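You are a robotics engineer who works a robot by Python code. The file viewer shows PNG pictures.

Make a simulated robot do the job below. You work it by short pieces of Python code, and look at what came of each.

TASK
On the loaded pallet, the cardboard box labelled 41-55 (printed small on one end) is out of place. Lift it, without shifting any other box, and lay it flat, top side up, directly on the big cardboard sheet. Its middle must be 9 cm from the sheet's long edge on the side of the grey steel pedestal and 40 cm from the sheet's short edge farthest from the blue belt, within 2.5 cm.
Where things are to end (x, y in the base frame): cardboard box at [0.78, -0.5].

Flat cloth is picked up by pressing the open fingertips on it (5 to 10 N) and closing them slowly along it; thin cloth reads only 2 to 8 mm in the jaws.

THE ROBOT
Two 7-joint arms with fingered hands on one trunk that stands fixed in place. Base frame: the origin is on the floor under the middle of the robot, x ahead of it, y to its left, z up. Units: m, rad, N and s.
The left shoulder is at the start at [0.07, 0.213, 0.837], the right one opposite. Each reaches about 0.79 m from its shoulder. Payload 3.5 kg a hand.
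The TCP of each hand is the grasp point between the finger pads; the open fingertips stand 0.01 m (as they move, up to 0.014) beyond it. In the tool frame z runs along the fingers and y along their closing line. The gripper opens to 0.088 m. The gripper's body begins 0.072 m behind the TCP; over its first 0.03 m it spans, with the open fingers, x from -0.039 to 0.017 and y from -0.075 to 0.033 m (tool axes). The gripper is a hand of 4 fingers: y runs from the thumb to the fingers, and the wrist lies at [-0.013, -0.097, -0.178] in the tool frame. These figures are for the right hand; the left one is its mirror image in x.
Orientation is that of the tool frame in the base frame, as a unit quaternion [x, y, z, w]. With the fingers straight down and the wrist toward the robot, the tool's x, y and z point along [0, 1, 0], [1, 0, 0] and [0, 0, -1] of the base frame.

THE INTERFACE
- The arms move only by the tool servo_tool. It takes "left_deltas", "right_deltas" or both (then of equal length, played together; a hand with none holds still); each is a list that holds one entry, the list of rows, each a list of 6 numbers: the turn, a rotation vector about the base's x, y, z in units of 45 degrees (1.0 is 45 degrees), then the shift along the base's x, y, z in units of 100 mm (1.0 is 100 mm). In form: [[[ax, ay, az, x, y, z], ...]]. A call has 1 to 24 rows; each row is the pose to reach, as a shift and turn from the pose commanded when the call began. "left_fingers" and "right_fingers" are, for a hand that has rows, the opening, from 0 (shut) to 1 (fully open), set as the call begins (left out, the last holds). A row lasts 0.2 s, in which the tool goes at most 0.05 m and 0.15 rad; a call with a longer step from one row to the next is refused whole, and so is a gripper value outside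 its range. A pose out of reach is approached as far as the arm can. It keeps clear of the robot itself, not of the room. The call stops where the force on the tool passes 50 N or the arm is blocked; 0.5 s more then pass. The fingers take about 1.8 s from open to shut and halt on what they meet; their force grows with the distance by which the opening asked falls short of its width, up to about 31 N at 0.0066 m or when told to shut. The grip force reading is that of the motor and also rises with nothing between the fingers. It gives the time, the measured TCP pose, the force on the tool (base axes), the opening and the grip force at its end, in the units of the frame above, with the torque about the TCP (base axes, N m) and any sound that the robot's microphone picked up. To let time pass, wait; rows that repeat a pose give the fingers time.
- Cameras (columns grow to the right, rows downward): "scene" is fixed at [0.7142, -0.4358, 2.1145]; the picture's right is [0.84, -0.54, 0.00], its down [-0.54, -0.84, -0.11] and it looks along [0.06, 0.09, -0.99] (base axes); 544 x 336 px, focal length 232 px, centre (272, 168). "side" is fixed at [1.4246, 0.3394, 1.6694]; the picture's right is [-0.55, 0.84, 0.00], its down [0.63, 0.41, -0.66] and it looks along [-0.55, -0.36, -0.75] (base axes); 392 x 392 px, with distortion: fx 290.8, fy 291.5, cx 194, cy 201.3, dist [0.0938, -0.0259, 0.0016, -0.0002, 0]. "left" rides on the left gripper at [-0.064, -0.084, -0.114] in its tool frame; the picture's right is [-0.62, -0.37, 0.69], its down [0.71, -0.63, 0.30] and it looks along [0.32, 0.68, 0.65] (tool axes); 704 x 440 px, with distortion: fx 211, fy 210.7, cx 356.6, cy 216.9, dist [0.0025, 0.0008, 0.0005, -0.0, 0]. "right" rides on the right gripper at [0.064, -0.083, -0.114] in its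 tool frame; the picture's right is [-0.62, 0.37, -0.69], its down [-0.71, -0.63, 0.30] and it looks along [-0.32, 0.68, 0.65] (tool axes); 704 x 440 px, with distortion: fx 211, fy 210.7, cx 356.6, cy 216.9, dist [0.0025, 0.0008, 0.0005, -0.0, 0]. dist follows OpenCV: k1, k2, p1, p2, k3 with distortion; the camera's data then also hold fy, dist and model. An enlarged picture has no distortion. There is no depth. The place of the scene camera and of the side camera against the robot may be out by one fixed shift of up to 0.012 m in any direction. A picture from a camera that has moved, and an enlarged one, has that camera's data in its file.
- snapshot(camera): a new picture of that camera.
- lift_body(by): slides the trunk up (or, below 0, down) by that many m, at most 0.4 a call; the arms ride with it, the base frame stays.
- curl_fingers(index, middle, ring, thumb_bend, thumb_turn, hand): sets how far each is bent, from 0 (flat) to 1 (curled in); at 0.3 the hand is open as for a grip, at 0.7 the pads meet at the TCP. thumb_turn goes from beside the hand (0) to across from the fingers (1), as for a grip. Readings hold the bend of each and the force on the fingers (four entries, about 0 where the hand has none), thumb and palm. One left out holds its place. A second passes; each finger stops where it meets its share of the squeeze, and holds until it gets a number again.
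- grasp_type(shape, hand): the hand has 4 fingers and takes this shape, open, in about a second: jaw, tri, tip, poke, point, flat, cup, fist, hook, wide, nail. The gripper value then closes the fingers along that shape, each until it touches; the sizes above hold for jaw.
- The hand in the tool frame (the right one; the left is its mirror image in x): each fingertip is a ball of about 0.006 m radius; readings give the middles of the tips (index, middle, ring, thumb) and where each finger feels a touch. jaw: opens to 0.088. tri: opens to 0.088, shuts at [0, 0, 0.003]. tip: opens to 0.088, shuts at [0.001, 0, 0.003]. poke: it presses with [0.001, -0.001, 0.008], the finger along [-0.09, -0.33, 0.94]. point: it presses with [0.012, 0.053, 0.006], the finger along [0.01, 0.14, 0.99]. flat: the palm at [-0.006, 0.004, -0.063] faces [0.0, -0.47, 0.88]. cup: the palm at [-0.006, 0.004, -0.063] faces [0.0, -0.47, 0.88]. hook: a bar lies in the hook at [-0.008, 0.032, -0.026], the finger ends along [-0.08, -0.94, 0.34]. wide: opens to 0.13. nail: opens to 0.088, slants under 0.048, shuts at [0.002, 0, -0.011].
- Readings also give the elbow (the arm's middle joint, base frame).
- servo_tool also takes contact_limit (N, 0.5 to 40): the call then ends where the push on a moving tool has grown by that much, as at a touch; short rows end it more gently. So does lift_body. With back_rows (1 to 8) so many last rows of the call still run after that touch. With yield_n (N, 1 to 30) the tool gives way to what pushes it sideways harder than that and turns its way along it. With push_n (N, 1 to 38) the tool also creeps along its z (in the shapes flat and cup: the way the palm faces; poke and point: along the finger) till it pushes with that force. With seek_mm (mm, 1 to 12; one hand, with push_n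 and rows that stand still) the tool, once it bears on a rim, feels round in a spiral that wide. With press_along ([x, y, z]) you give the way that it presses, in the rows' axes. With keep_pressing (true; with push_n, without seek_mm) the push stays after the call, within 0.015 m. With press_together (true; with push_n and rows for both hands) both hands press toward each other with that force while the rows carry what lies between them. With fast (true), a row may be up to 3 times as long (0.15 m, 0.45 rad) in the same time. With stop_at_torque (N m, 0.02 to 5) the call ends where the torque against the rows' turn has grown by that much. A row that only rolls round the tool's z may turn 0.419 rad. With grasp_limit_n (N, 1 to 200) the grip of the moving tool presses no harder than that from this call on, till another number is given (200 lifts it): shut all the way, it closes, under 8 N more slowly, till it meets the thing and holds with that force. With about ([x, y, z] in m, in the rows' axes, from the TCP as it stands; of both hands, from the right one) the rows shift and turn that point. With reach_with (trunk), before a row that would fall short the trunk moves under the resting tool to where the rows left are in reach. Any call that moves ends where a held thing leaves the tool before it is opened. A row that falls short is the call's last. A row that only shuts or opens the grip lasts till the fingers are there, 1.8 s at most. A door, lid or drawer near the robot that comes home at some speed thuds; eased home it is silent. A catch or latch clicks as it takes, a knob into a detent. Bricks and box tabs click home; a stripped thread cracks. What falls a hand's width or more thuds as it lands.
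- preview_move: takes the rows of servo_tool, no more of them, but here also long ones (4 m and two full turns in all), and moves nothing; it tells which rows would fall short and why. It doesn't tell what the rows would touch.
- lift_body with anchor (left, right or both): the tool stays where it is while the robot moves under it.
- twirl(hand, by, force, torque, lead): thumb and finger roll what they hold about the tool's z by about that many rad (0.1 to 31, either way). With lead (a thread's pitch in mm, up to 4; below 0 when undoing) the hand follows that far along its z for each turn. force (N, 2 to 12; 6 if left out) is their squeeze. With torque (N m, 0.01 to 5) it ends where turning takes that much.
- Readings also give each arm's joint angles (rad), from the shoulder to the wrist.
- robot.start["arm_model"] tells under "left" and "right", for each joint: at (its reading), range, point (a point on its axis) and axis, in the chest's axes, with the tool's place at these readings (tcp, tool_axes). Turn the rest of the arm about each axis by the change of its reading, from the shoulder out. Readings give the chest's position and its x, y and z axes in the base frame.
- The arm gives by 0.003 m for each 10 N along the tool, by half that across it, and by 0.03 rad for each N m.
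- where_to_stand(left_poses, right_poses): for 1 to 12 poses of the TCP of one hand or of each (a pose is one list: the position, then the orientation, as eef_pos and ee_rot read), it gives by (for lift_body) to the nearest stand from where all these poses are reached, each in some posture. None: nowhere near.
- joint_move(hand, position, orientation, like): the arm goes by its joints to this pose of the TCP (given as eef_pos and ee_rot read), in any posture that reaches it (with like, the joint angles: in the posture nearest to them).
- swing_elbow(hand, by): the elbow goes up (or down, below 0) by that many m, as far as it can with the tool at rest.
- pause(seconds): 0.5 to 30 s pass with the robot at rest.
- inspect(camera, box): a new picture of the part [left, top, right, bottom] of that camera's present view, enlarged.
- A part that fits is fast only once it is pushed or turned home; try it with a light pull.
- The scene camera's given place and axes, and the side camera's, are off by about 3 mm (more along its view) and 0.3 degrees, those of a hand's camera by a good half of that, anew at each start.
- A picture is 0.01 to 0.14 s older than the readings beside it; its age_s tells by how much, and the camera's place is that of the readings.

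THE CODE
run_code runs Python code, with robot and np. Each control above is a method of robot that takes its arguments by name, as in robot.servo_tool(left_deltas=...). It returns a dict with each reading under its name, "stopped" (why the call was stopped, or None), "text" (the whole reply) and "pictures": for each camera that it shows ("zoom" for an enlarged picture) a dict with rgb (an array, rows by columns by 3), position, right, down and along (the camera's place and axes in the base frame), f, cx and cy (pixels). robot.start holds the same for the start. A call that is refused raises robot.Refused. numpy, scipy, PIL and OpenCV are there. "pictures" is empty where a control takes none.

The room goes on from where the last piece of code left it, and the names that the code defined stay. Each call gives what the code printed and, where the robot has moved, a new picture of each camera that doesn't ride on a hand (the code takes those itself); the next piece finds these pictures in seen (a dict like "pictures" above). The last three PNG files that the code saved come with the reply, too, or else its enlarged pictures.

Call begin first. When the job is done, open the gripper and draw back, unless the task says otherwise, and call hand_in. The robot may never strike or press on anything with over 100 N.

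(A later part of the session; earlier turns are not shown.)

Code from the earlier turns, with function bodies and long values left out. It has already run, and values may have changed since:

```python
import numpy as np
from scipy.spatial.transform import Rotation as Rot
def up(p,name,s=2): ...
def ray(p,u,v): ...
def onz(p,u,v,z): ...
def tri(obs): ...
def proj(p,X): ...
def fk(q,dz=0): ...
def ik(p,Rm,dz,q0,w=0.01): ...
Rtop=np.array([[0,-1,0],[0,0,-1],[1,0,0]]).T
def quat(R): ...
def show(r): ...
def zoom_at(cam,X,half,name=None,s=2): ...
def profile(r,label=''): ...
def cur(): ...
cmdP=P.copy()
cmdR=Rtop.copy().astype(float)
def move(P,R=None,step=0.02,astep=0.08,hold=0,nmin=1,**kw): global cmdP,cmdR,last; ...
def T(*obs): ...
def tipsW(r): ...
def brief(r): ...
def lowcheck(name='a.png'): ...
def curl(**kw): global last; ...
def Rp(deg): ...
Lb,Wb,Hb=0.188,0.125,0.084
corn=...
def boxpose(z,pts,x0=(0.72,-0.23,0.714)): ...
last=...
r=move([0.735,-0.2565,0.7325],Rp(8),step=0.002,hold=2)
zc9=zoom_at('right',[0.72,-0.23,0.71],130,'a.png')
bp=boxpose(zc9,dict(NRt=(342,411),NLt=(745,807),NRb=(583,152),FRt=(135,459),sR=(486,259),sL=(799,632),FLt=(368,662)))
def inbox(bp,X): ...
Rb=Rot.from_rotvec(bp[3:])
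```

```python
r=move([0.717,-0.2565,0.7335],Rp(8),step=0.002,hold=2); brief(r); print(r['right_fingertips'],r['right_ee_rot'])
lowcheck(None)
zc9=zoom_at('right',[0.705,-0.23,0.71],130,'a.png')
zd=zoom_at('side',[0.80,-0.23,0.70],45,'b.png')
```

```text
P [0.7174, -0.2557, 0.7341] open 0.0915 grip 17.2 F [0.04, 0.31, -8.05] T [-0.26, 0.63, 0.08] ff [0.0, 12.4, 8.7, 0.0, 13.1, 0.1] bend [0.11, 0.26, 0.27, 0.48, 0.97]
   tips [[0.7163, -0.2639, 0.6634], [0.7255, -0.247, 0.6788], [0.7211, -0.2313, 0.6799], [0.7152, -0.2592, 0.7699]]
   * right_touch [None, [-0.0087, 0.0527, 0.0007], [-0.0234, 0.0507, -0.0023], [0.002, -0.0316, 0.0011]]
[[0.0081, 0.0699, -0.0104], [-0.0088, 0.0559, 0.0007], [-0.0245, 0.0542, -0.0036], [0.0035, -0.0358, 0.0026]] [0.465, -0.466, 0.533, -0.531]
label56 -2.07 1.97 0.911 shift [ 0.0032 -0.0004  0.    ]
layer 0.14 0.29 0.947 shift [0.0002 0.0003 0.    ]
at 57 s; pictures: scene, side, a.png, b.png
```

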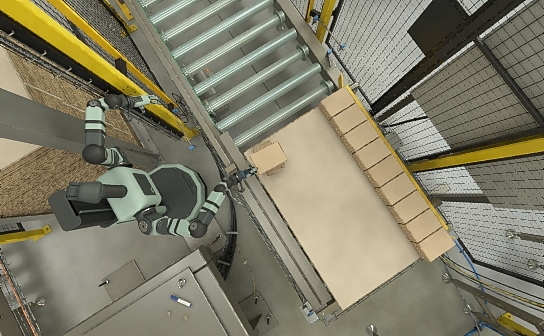

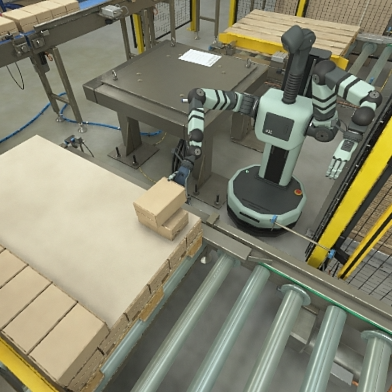

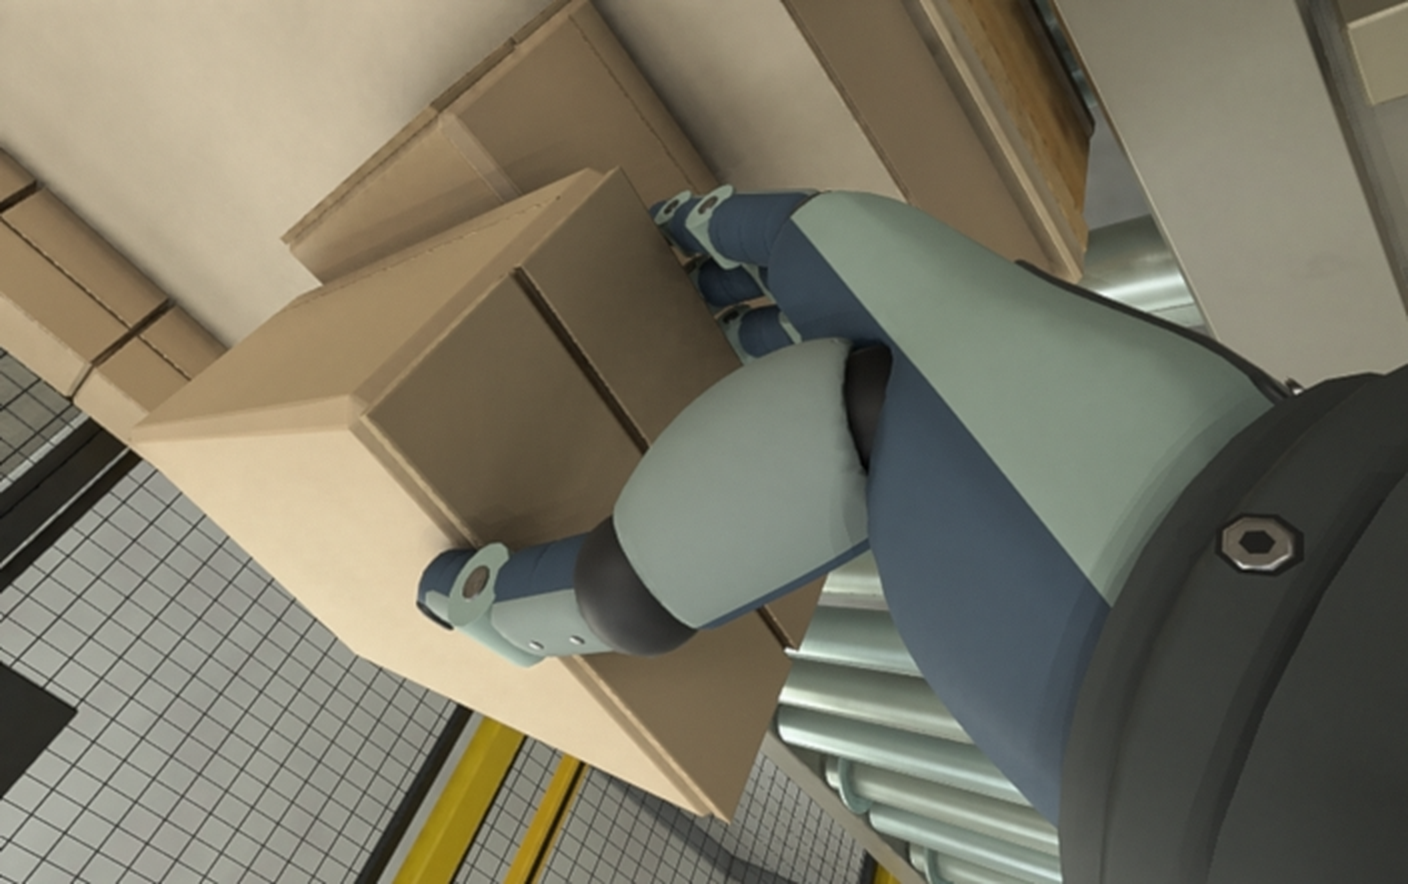

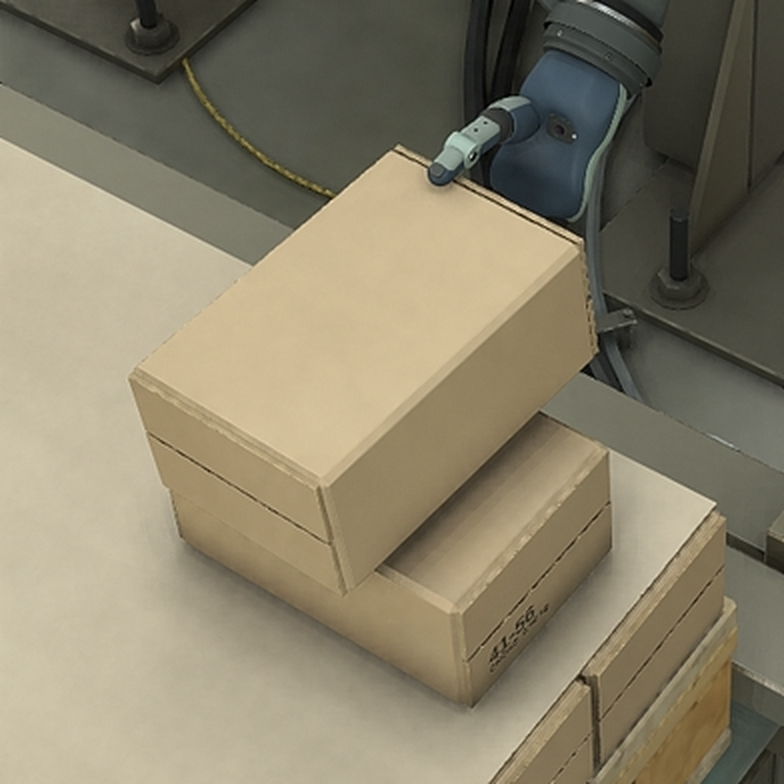

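```python
bp=boxpose(zc9,dict(NRt=(366,416),NLt=(728,824),NRb=(620,166),FRt=(130,438),sR=(518,269),sL=(793,652),FLt=(356,652)))
def report(bp):
    print('tips in box',inbox(bp,tipsW(last)).round(4).tolist())
    Rb=Rot.from_rotvec(bp[3:])
    for k in ['NRb','NLb','FRb']: print(k,bp[:3]+Rb.apply(corn[k]))
    print('FLb',bp[:3]+Rb.apply([Lb,Wb/2,-Hb/2]),'centre',bp[:3]+Rb.apply([Lb/2,0,0]))
report(bp)
bp2=boxpose(zd,dict(NRt=(397,145),NLt=(583,240),FRt=(130,375),FLt=(324,487),NLb=(597,352)))
report(bp2)
```

```text
face centre [ 0.71   -0.2293  0.7218] rot deg [ 3.8  1.3 -5.2] rms 1.6
tips in box [[0.0109, -0.0375, -0.0558], [0.0182, -0.0189, -0.0415], [0.0123, -0.0036, -0.0415], [0.0067, -0.026, 0.0501]]
NRb [ 0.7034 -0.2886  0.6759]
NLb [ 0.7149 -0.1644  0.684 ]
FRb [ 0.8906 -0.3056  0.6712]
FLb [ 0.9021 -0.1814  0.6793] centre [ 0.8036 -0.2378  0.7195]
face centre [ 0.7101 -0.2294  0.7289] rot deg [ 4.   2.5 -4.5] rms 1.8
tips in box [[0.0119, -0.0381, -0.0625], [0.019, -0.0195, -0.0481], [0.0133, -0.0042, -0.0482], [0.0055, -0.0264, 0.0432]]
NRb [ 0.7034 -0.2886  0.6828]
NLb [ 0.7134 -0.1643  0.6912]
FRb [ 0.8906 -0.3032  0.6741]
FLb [ 0.9007 -0.1789  0.6825] centre [ 0.8037 -0.2367  0.7245]
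at 57 s; pictures: none, as the robot has not moved
```

```python
r=move([0.7165,-0.2555,0.7275],Rp(6),step=0.002,hold=1); brief(r)
r=move([0.7160,-0.2550,0.7230],Rp(4),step=0.002,hold=1); brief(r)
lowcheck(None)
if r.get('right_mean force',r['right_wrist_force'])[2]<-2:
    r=move([0.7160,-0.2550,0.7205],Rp(3.5),step=0.002,hold=1); brief(r)
r=curl(middle=0.2,ring=0.2,thumb_bend=0.15)
lowcheck(None)
zc10=zoom_at('right',[0.705,-0.23,0.71],130,'a.png')
zd=zoom_at('side',[0.80,-0.23,0.70],45,'b.png')
```

```text
P [0.7166, -0.2553, 0.7299] open 0.0919 grip 18.4 F [-2.1, -0.2, -4.5] T [-0.41, 0.17, -0.01] ff [0.1, 10.8, 9.7, 0.0, 15.7, 0.0] bend [0.11, 0.26, 0.27, 0.47, 0.98]
   tips [[0.7146, -0.264, 0.6593], [0.7243, -0.2466, 0.6755], [0.7201, -0.2328, 0.676], [0.7143, -0.2559, 0.7654]]
   * right_touch [None, [-0.0097, 0.0519, 0.0016], [-0.0225, 0.0512, -0.0019], [0.0011, -0.0322, 0.0007]]
P [0.7165, -0.2544, 0.7272] open 0.0926 grip 18.5 F [-0.5, -0.8, -2.5] T [-0.53, -0.25, -0.13] ff [0.0, 10.7, 9.0, 0.0, 17.4, 0.0] bend [0.11, 0.27, 0.27, 0.46, 0.99]
   tips [[0.7128, -0.2629, 0.6567], [0.7234, -0.2466, 0.6725], [0.7188, -0.2318, 0.6733], [0.7147, -0.2533, 0.7645]]
   * right_touch [None, [-0.0076, 0.0519, 0.002], [-0.0231, 0.0511, -0.0017], [0.0, -0.0327, 0.001]]
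label56 -2.08 1.97 0.909 shift [ 0.0032 -0.0004  0.    ]
layer 0.14 0.28 0.949 shift [0.0002 0.0003 0.    ]
P [0.7159, -0.2544, 0.7243] open 0.0932 grip 18.9 F [-1.9, -0.7, 0.2] T [-0.47, -0.5, -0.14] ff [0.0, 10.7, 8.6, 0.0, 18.5, 0.0] bend [0.11, 0.27, 0.28, 0.46, 0.99]
   tips [[0.7121, -0.2632, 0.6538], [0.7215, -0.2479, 0.6708], [0.7196, -0.2316, 0.6698], [0.7142, -0.2531, 0.7616]]
   * right_touch [None, [-0.0082, 0.0506, 0.0019], [-0.0223, 0.0497, -0.0019], [-0.0005, -0.0335, 0.0016]]
P [0.7153, -0.2535, 0.7208] open 0.1153 grip 0.1 F [-0.33, 0.0, -0.38] T [0.0, 0.02, 0.0] ff [0.1, 0.0, 0.1, 0.0, 0.1, 0.0] bend [0.11, 0.2, 0.2, 0.13, 1.0]
   tips [[0.7093, -0.2614, 0.6504], [0.7195, -0.2443, 0.6572], [0.7142, -0.229, 0.6575], [0.7086, -0.2501, 0.7801]]
   tool tips [[0.0081, 0.0699, -0.0104], [-0.0089, 0.0638, 0.0003], [-0.0243, 0.0632, -0.0049], [-0.0037, -0.0596, -0.003]]
label56 -2.09 1.96 0.897 shift [ 0.0032 -0.0004  0.    ]
layer 0.14 0.3 0.95 shift [0.0002 0.0003 0.    ]
at 62 s; pictures: scene, side, a.png, b.png
```

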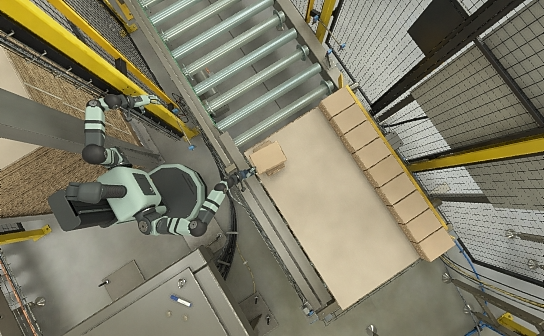

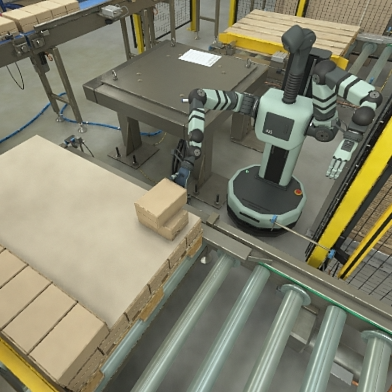

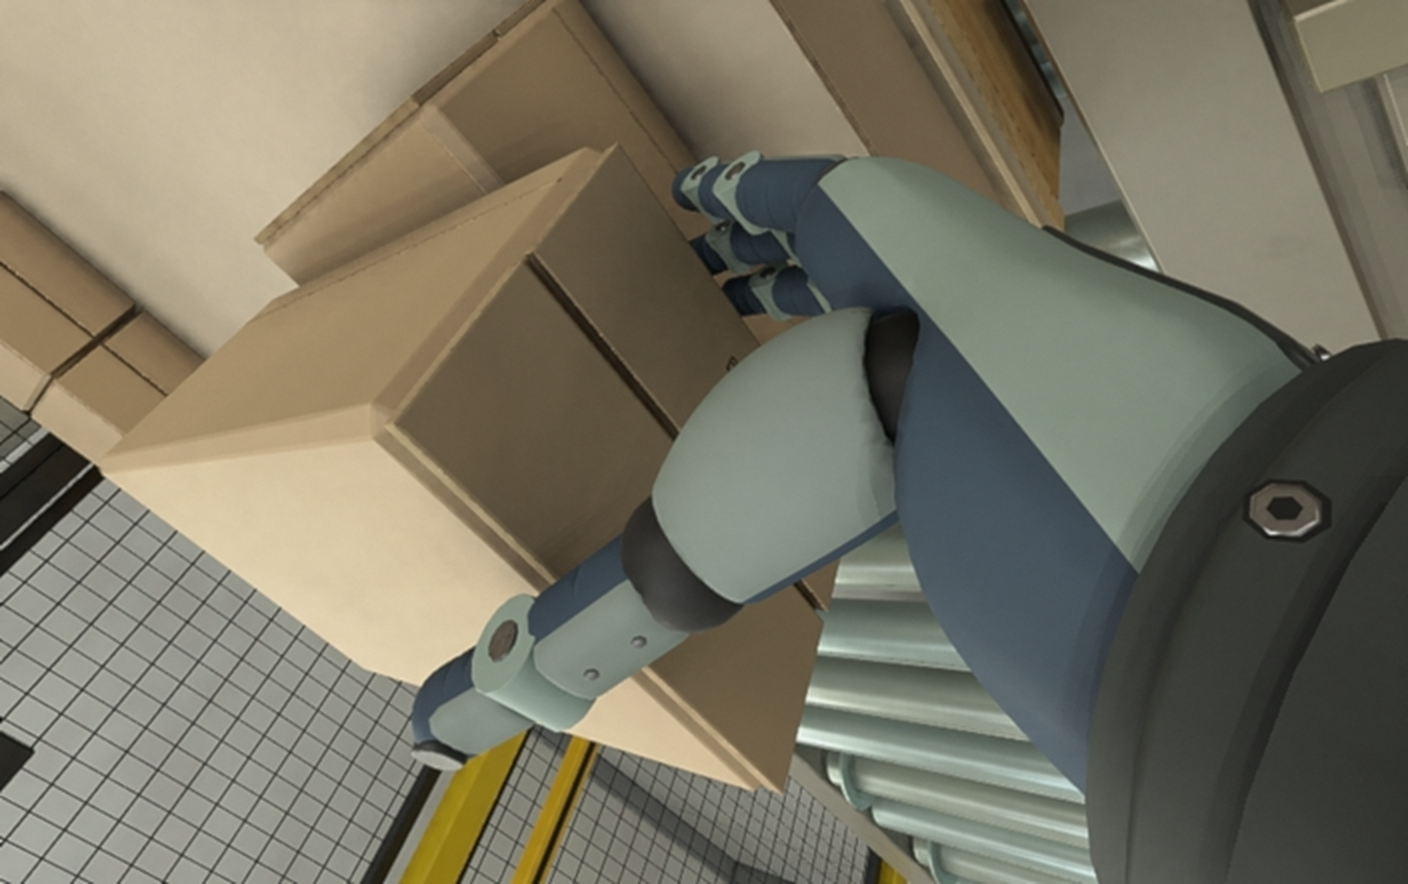

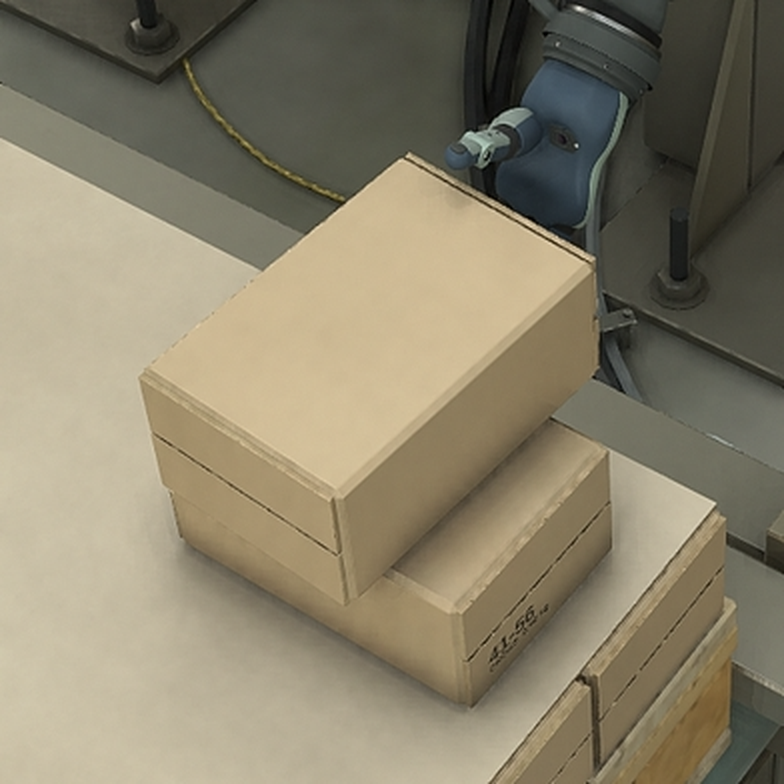

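```python
bp=boxpose(zc10,dict(NRt=(386,423),NLt=(783,793),NRb=(616,143),FRt=(101,467),sR=(529,254),sL=(826,614),FLt=(363,667)))
report(bp)
print('lowNR',onz(zc10,413/2,95/2,0.6707),'lowFR',onz(zc10,254/2,238/2,0.6707))
```

```text
face centre [ 0.7075 -0.2285  0.7131] rot deg [-0.1 -0.2 -4.7] rms 2.6
tips in box [[0.0043, -0.0325, -0.0629], [0.0131, -0.0147, -0.056], [0.0066, 0.0002, -0.0556], [0.003, -0.0216, 0.0669]]
NRb [ 0.7025 -0.2909  0.6713]
NLb [ 0.7127 -0.1663  0.671 ]
FRb [ 0.8899 -0.3062  0.6718]
FLb [ 0.9001 -0.1816  0.6715] centre [ 0.8012 -0.2362  0.7134]
lowNR [ 0.7466 -0.3275  0.6707] lowFR [ 0.8703 -0.3296  0.6707]
at 62 s; pictures: none, as the robot has not moved
```

```python
def Rpy(p,y): return Rot.from_rotvec([0,0,np.radians(y)]).as_matrix()@Rp(p)
r=move([0.712,-0.2415,0.720],Rpy(11,-4.7),step=0.004,astep=0.04,hold=1); brief(r)
r=move([0.7235,-0.2422,0.720],step=0.003,contact_limit=2,hold=2); brief(r)
if not r['stopped']:
    r=curl(index=0.16,middle=0.245,ring=0.245,thumb_bend=0.30)
print(inbox(bp,tipsW(last)))
zc11=zoom_at('right',[0.705,-0.23,0.71],130,'a.png')
zd=zoom_at('side',[0.72,-0.23,0.70],33,'b.png')
```

```text
P [0.7111, -0.2419, 0.7207] open 0.1153 grip 0.0 F [-0.1, 0.1, -0.3] T [-0.01, 0.05, 0.01] ff [0.0, 0.0, 0.1, 0.1, 0.1, 0.0] bend [0.11, 0.2, 0.2, 0.13, 1.0]
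   tips [[0.7135, -0.25, 0.6501], [0.7242, -0.2339, 0.6581], [0.72, -0.2192, 0.6585], [0.6971, -0.2372, 0.7787]]
P [0.7227, -0.2429, 0.7198] open 0.1153 grip 0.1 F [0.21, -0.08, -0.11] T [0.0, -0.02, -0.02] ff [0.0, 0.0, 0.0, 0.0, 0.0, 0.0] bend [0.11, 0.2, 0.2, 0.13, 1.0]
   tips [[0.7252, -0.2511, 0.6492], [0.7358, -0.2349, 0.6572], [0.7316, -0.2202, 0.6575], [0.7087, -0.2382, 0.7777]]
P [0.7225, -0.2429, 0.7198] open 0.1014 grip 0.1 F [0.09, 0.15, -0.28] T [0.01, 0.03, 0.0] ff [0.2, 0.0, 0.1, 0.1, 0.3, 0.0] bend [0.17, 0.24, 0.24, 0.34, 1.0]
   tips [[0.7291, -0.2505, 0.6547], [0.7359, -0.2343, 0.663], [0.7329, -0.2198, 0.6619], [0.7135, -0.2401, 0.769]]
   tool tips [[0.0072, 0.0652, -0.0055], [-0.0095, 0.0582, 0.0015], [-0.0237, 0.0585, -0.0027], [-0.0022, -0.0501, 0.0004]]
[[ 0.0231 -0.02   -0.0585]
 [ 0.0286 -0.0033 -0.0502]
 [ 0.0245  0.0108 -0.0513]
 [ 0.007  -0.0112  0.0559]]
at 65 s; pictures: scene, side, a.png, b.png
```

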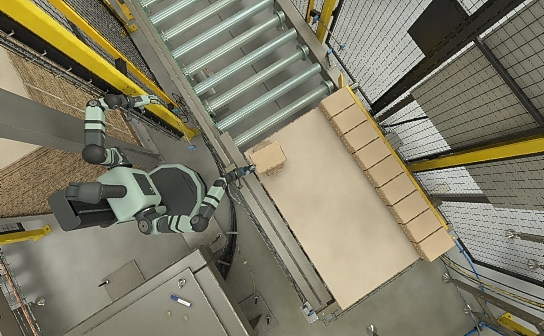

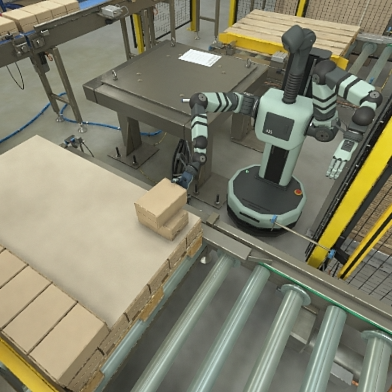

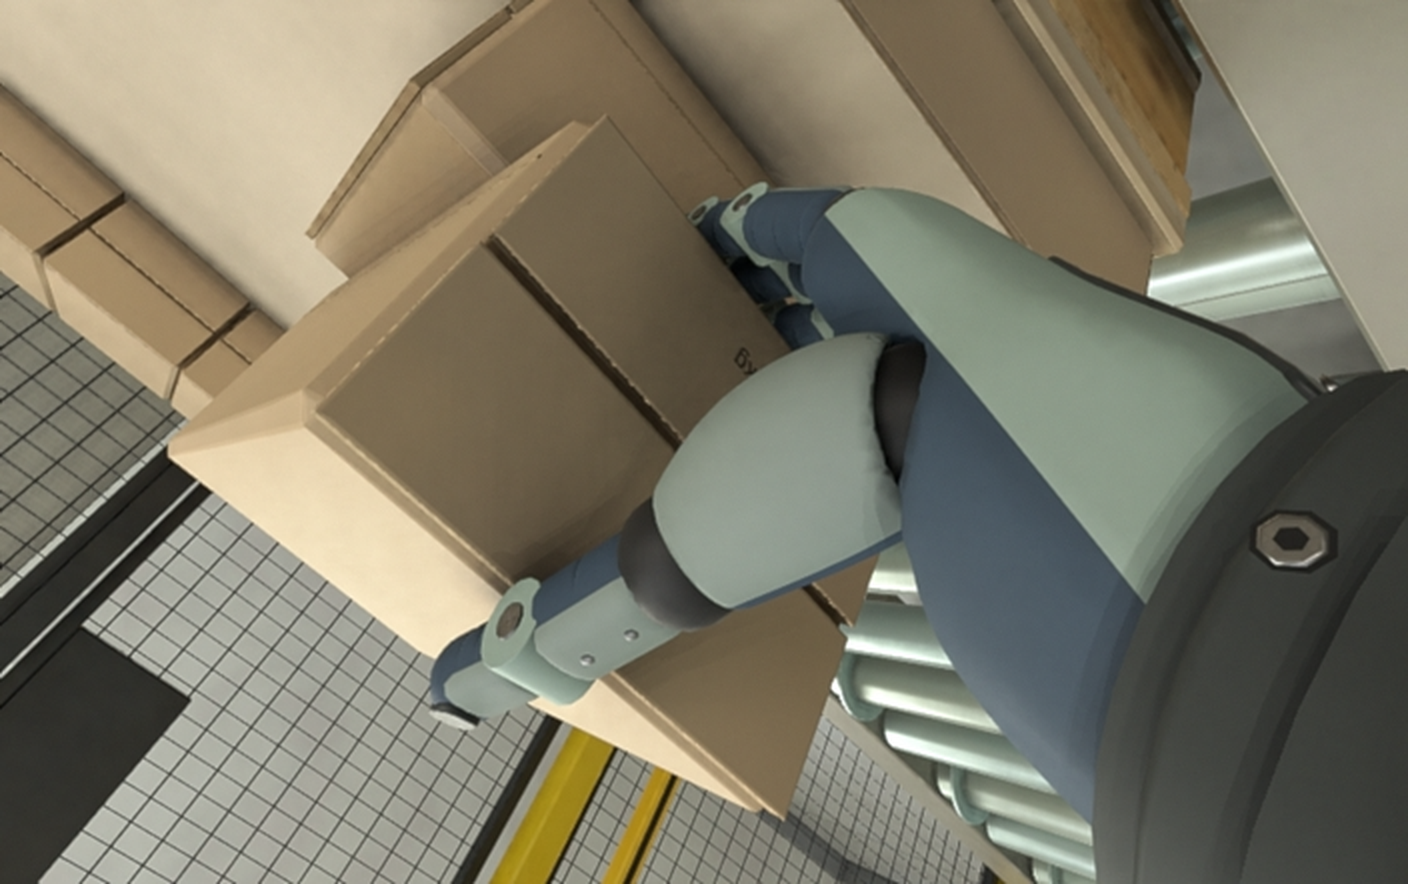

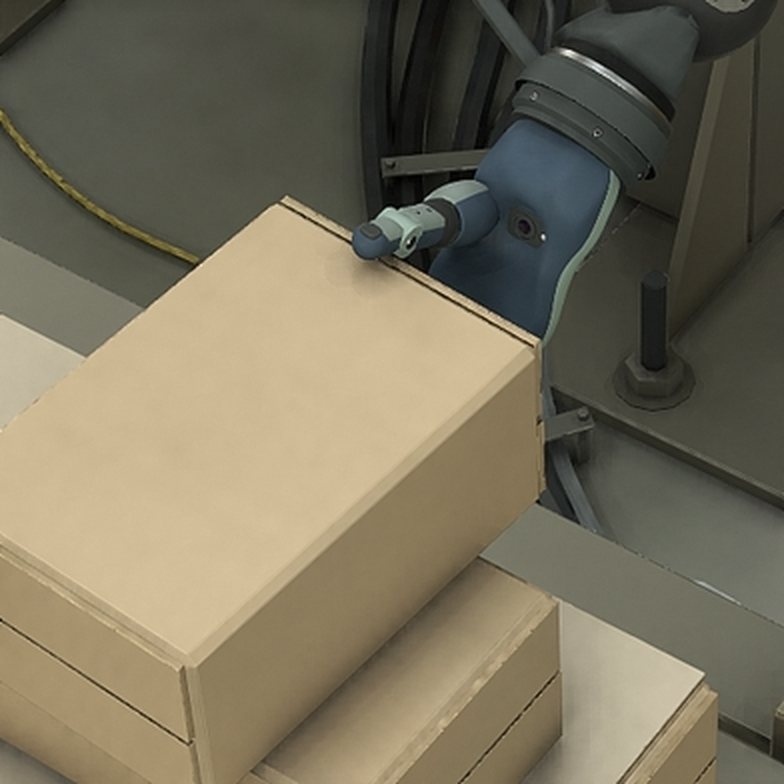

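```python
print('lowNR',onz(zc11,411/2,77/2,0.6707),'lowFR',onz(zc11,305/2,234/2,0.6707))
bp=boxpose(zc11,dict(NRt=(317,412),NLt=(783,819),NRb=(607,115),FRt=(167,453),sR=(490,237),sL=(846,632)))
r=move(cmdP+[0.002,0,0],step=0.002,contact_limit=2,hold=2); brief(r)
r=curl(index=0.17,middle=0.27,ring=0.27,thumb_bend=0.36)
print(inbox(bp,tipsW(last)))
r=curl(index=0.20,middle=0.30,ring=0.30,thumb_bend=0.44)
print(inbox(bp,tipsW(last)))
lowcheck(None)
zc12=zoom_at('right',[0.705,-0.23,0.71],130,'a.png')
zd=zoom_at('side',[0.72,-0.23,0.70],33,'b.png')
```

```text
lowNR [ 0.7471 -0.3277  0.6707] lowFR [ 0.8709 -0.3297  0.6707]
face centre [ 0.7093 -0.2279  0.7124] rot deg [-0.1 -0.4 -4.8] rms 0.9
STOPPED stopped in row 4 (right hand): the force on the tool changed by as much as was asked; the commanded pose now lies on the row's line, as far along as the tool got
P [0.7244, -0.244, 0.7208] open 0.0975 grip 0.5 F [-0.35, -0.49, 1.05] T [0.0, -0.05, 0.04] ff [0.0, 0.0, 0.0, 0.0, 0.9, 0.1] bend [0.17, 0.24, 0.24, 0.34, 1.0]
   tips [[0.731, -0.2516, 0.6557], [0.7378, -0.2354, 0.664], [0.7348, -0.2209, 0.6629], [0.7164, -0.2321, 0.7646]]
   * right_touch [None, None, None, [-0.0091, -0.0391, -0.0126]]
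   * stopped in row 4 (right hand) the force on the tool changed by as much as was asked; the commanded pose now lies on the row's line, as far along as the tool got
P [0.7243, -0.2439, 0.7203] open 0.0968 grip 2.4 F [-0.36, 0.38, 0.43] T [-0.08, -0.06, -0.05] ff [0.2, 1.3, 0.9, 0.0, 1.5, 0.0] bend [0.17, 0.27, 0.27, 0.33, 0.99]
   tips [[0.7314, -0.2518, 0.6563], [0.7379, -0.2353, 0.6679], [0.7356, -0.2218, 0.6668], [0.7176, -0.2415, 0.7664]]
   * right_touch [None, [-0.0093, 0.05, 0.0033], [-0.023, 0.0491, -0.0003], [-0.0011, -0.0405, -0.0119]]
   tool tips [[0.0074, 0.0643, -0.0046], [-0.0096, 0.0539, 0.0027], [-0.0229, 0.0544, -0.0008], [-0.0019, -0.0466, 0.002]]
[[ 0.0237 -0.0219 -0.0563]
 [ 0.0288 -0.0049 -0.0447]
 [ 0.0254  0.0084 -0.0459]
 [ 0.0097 -0.0129  0.0539]]
P [0.7243, -0.2444, 0.7206] open 0.0913 grip 3.5 F [0.15, 0.35, -0.21] T [-0.04, 0.04, 0.01] ff [2.5, 2.2, 0.1, 0.0, 0.8, 0.0] bend [0.2, 0.27, 0.27, 0.38, 0.98]
   tips [[0.7316, -0.2524, 0.659], [0.7376, -0.2358, 0.6681], [0.7346, -0.2221, 0.6672], [0.7181, -0.2442, 0.7646]]
   * right_touch [[0.008, 0.0441, -0.028], [-0.0085, 0.0503, 0.0031], None, [0.0007, -0.04, -0.0125]]
   tool tips [[0.0074, 0.062, -0.0037], [-0.0096, 0.0539, 0.0027], [-0.0231, 0.054, -0.0015], [0.0003, -0.0444, 0.0021]]
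[[ 0.0239 -0.0225 -0.0536]
 [ 0.0286 -0.0055 -0.0445]
 [ 0.0244  0.008  -0.0454]
 [ 0.0105 -0.0155  0.0521]]
label56 -2.19 1.83 0.89 shift [ 0.0031 -0.0005  0.    ]
layer 0.13 0.3 0.949 shift [0.0002 0.0003 0.    ]
at 70 s; pictures: scene, side, a.png, b.png
```

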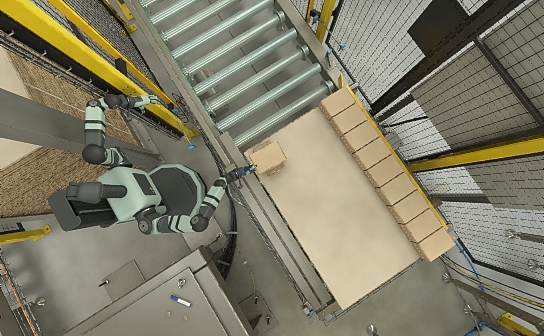

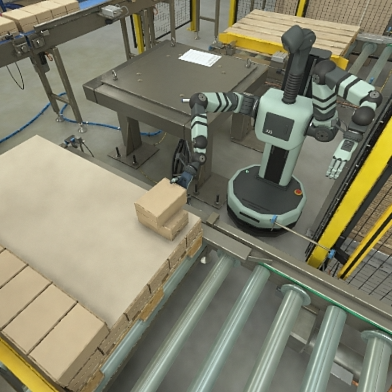

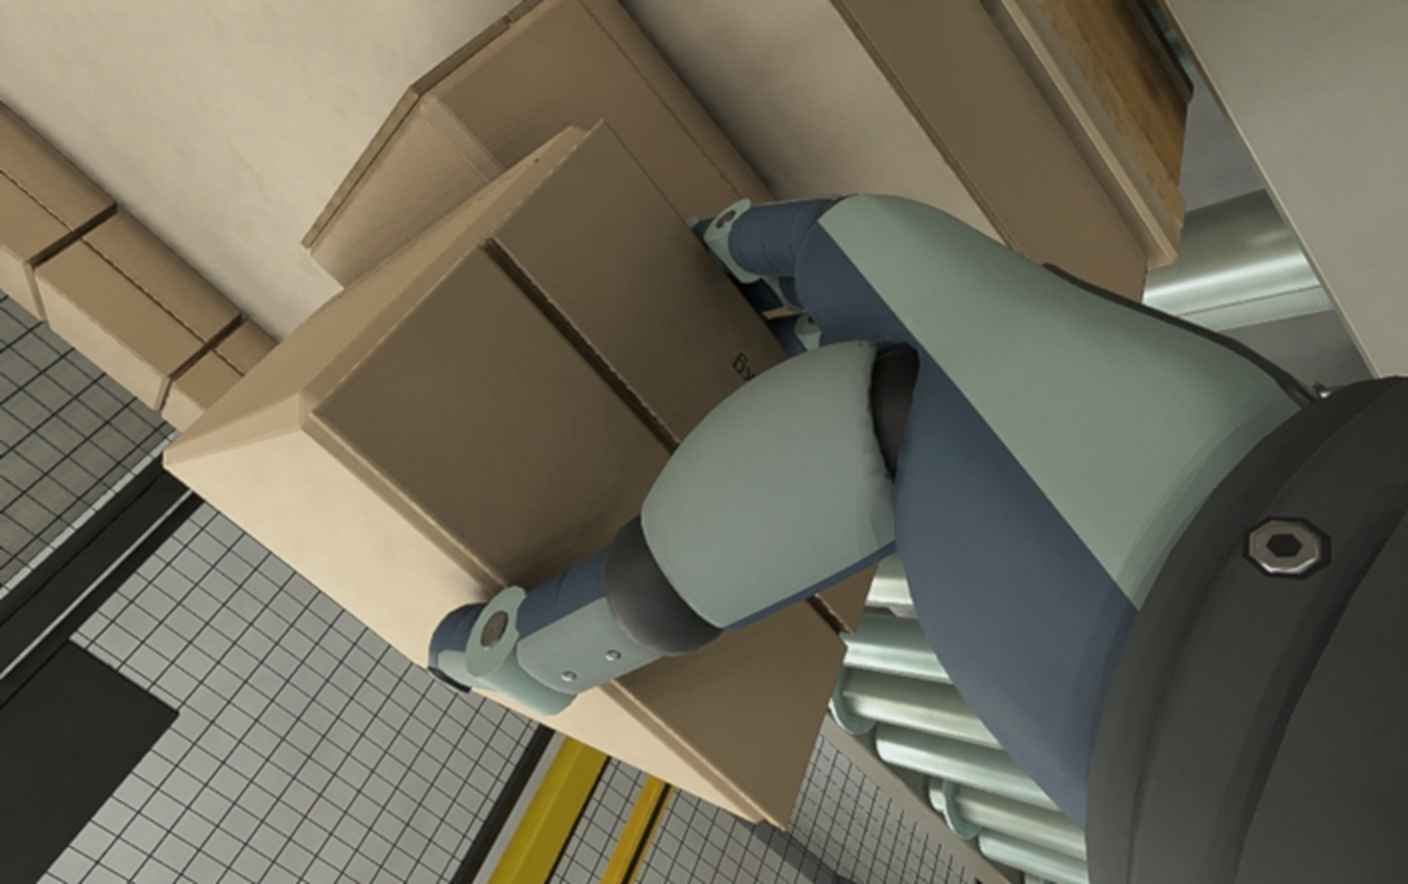

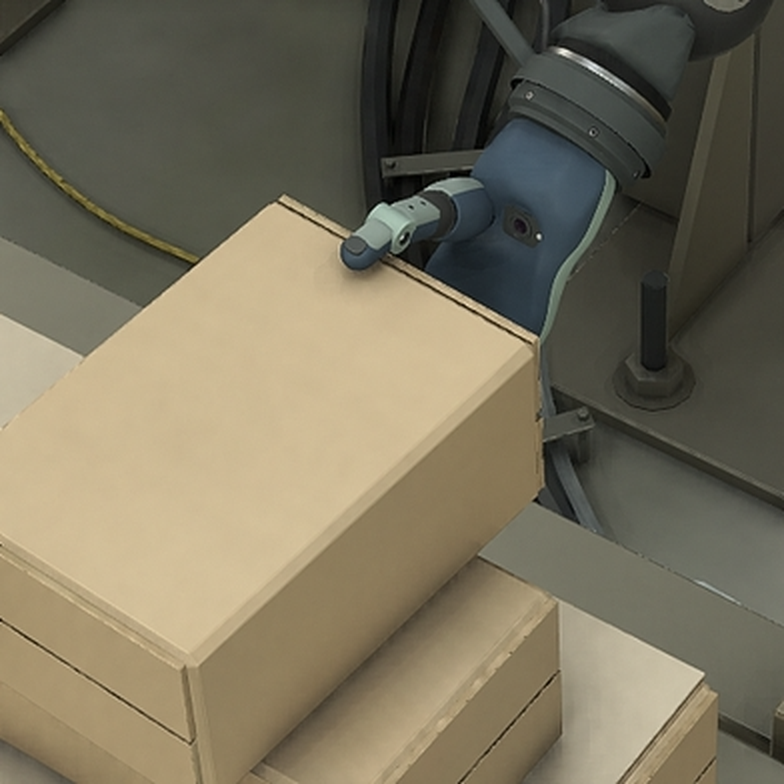

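```python
r=curl(index=0.23,middle=0.45,ring=0.45,thumb_bend=0.6)
print(inbox(bp,tipsW(last)))
last=robot.pause(seconds=1.0); brief(last); print(last['right_fingertips'])
lowcheck(None)
zc12=zoom_at('right',[0.705,-0.23,0.71],130,'a.png')
zd=zoom_at('side',[0.72,-0.23,0.70],33,'b.png')
```

```text
P [0.7246, -0.2445, 0.7211] open 0.0906 grip 26.5 F [-0.22, -0.42, -0.25] T [-0.33, 0.23, -0.05] ff [6.1, 11.3, 11.7, 0.1, 23.1, 0.0] bend [0.21, 0.31, 0.33, 0.39, 0.96]
   tips [[0.7336, -0.2512, 0.6613], [0.7373, -0.236, 0.6731], [0.7345, -0.2213, 0.6743], [0.7178, -0.2457, 0.7673]]
   * right_touch [[0.007, 0.0412, -0.0269], [-0.0102, 0.0473, 0.0028], [-0.0241, 0.0451, -0.0012], [0.0016, -0.0415, -0.0095]]
   tool tips [[0.0056, 0.0606, -0.0017], [-0.0097, 0.0493, 0.0029], [-0.0242, 0.0473, -0.0007], [0.002, -0.0466, 0.002]]
[[ 0.0258 -0.0211 -0.0514]
 [ 0.0283 -0.0057 -0.0395]
 [ 0.0243  0.0088 -0.0383]
 [ 0.0104 -0.0171  0.0547]]
P [0.7239, -0.2439, 0.7217] open 0.0907 grip 26.4 F [-0.33, -0.3, 0.07] T [-0.31, 0.24, -0.05] ff [6.0, 11.2, 11.7, 0.0, 23.4, 0.1] bend [0.21, 0.3, 0.33, 0.4, 0.96]
   tips [[0.7328, -0.2506, 0.6619], [0.7363, -0.2356, 0.6725], [0.7338, -0.2207, 0.6749], [0.7172, -0.2451, 0.7679]]
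   * right_touch [[0.0069, 0.0413, -0.027], [-0.0096, 0.0455, 0.0037], [-0.0238, 0.0448, -0.0009], [0.0013, -0.0407, -0.0103]]
[[0.0056, 0.0606, -0.0017], [-0.0096, 0.0505, 0.0025], [-0.0242, 0.0473, -0.0007], [0.002, -0.0466, 0.002]]
label56 -2.06 2.0 0.919 shift [ 0.0032 -0.0003  0.    ]
layer 0.14 0.29 0.944 shift [0.0002 0.0003 0.    ]
at 72 s; pictures: scene, side, a.png, b.png
```

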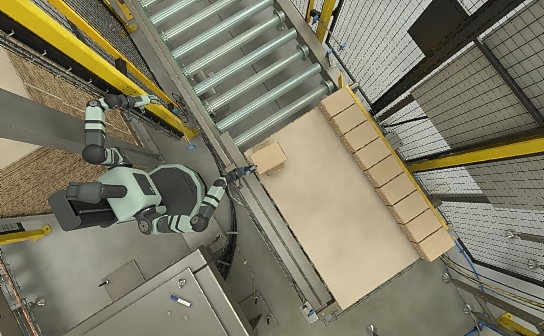

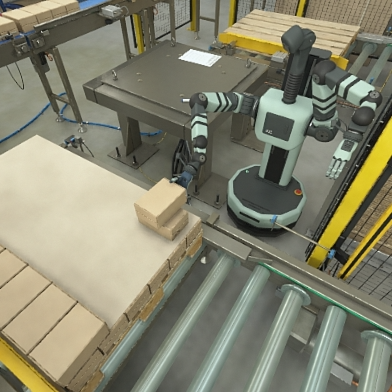

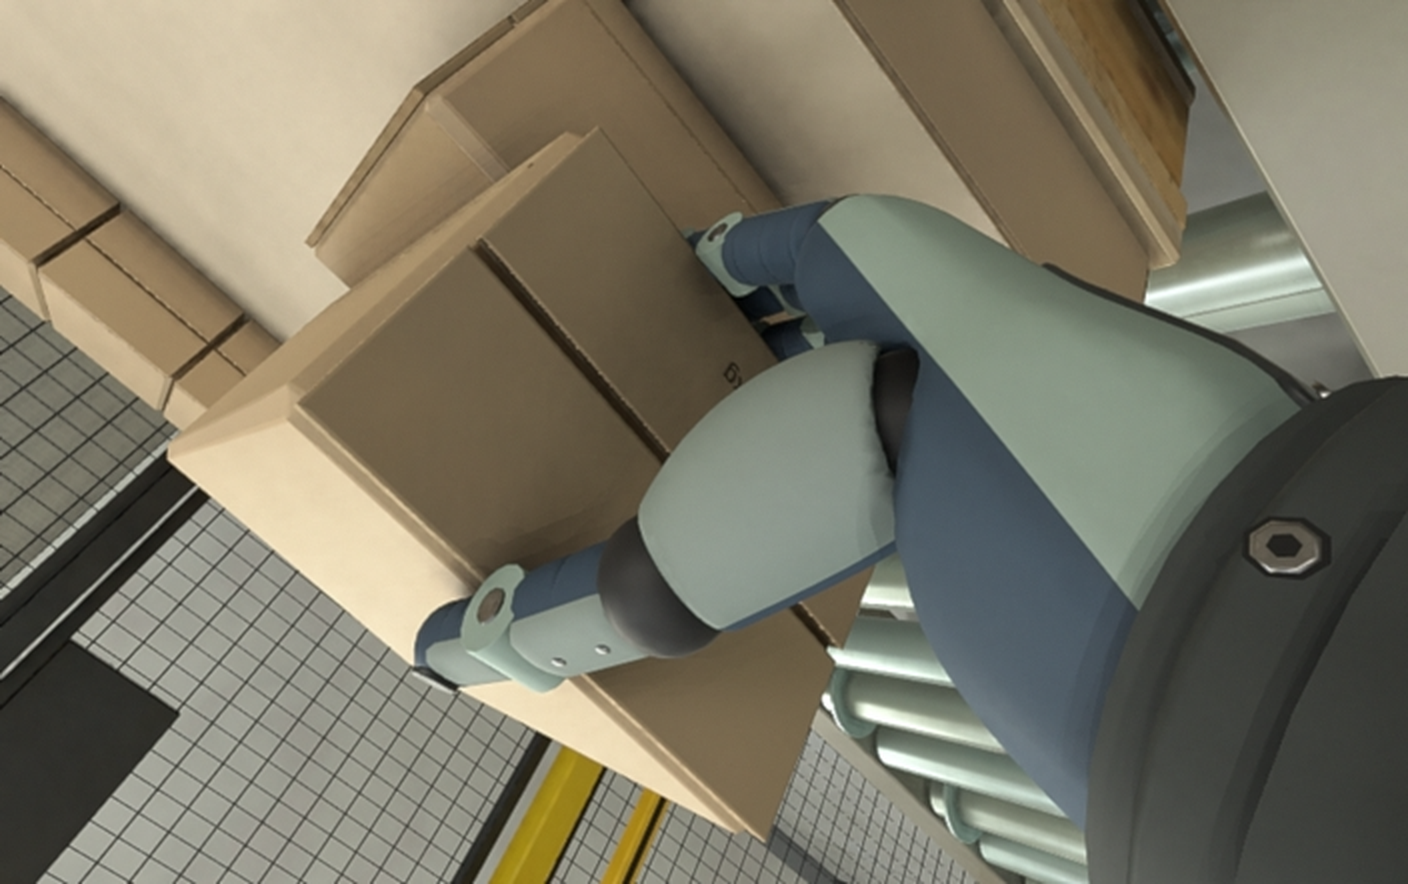

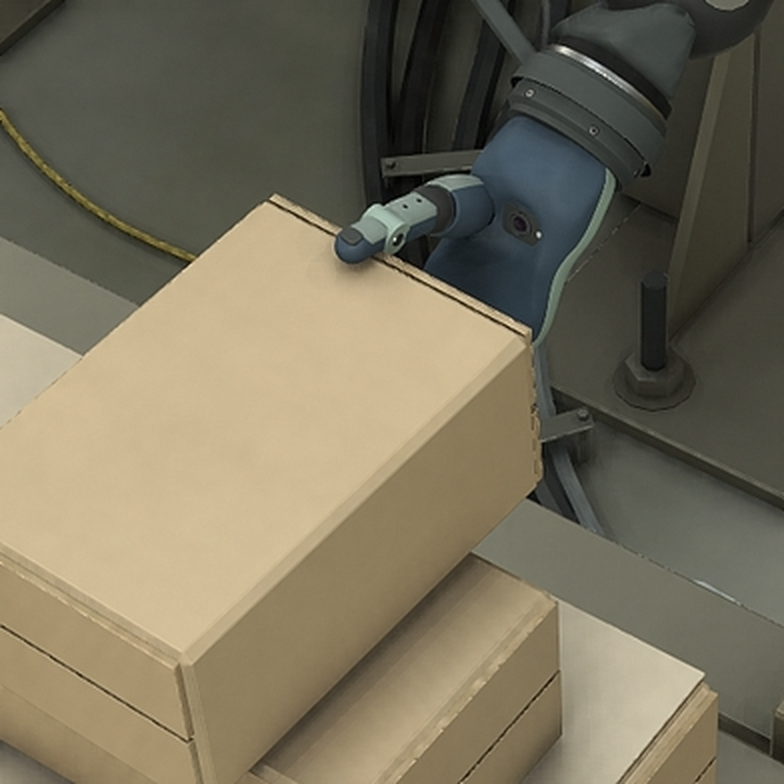

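```python
print(cmdP,Rot.from_matrix(cmdR@Rtop.T).as_euler('ZYX',degrees=True))
P0=cmdP.copy()
r=move(P0+[0,0,0.005],Rpy(11.5,-4.7),step=0.002,hold=2); brief(r); print(r['right_fingertips'])
r=move(P0+[0,0,0.011],Rpy(12.5,-4.7),step=0.002,hold=2); brief(r); print(r['right_fingertips'])
lowcheck(None)
zc13=zoom_at('right',[0.705,-0.23,0.72],130,'a.png')
zd=zoom_at('side',[0.80,-0.23,0.70],45,'b.png')
```

```text
[ 0.7244 -0.244   0.7208] [ -4.4479 -11.0791   0.1435]
P [0.725, -0.244, 0.7248] open 0.0906 grip 25.3 F [0.44, -0.57, -7.53] T [-0.19, 0.45, 0.01] ff [6.8, 11.5, 11.8, 0.0, 21.5, 0.0] bend [0.21, 0.3, 0.32, 0.4, 0.96]
   tips [[0.7327, -0.2507, 0.6658], [0.7375, -0.2355, 0.6756], [0.7349, -0.2206, 0.6781], [0.718, -0.2467, 0.7705]]
   * right_touch [[0.0063, 0.041, -0.0271], [-0.0094, 0.0476, 0.0029], [-0.0239, 0.0446, -0.001], [0.003, -0.0409, -0.0089]]
[[0.0059, 0.0595, -0.0029], [-0.0096, 0.0505, 0.0025], [-0.0242, 0.0473, -0.0007], [0.0034, -0.0462, 0.0018]]
P [0.7246, -0.2421, 0.7302] open 0.0905 grip 25.0 F [0.25, 0.4, -9.42] T [-0.04, 0.75, -0.01] ff [7.8, 11.9, 11.5, 0.0, 18.3, 0.0] bend [0.2, 0.3, 0.32, 0.41, 0.95]
   tips [[0.7329, -0.2483, 0.6696], [0.7371, -0.2338, 0.6814], [0.7351, -0.218, 0.6831], [0.7168, -0.2463, 0.7748]]
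   * right_touch [[0.0073, 0.0406, -0.0282], [-0.0092, 0.0472, 0.0033], [-0.0237, 0.0461, -0.0011], [0.0041, -0.0411, -0.0078]]
[[0.0053, 0.0612, -0.0031], [-0.0094, 0.0501, 0.0022], [-0.025, 0.0478, -0.0006], [0.0049, -0.0452, 0.0013]]
label56 -2.07 1.98 0.916 shift [ 0.0032 -0.0003  0.    ]
layer 0.13 0.29 0.949 shift [0.0002 0.0003 0.    ]
at 75 s; pictures: scene, side, a.png, b.png
```

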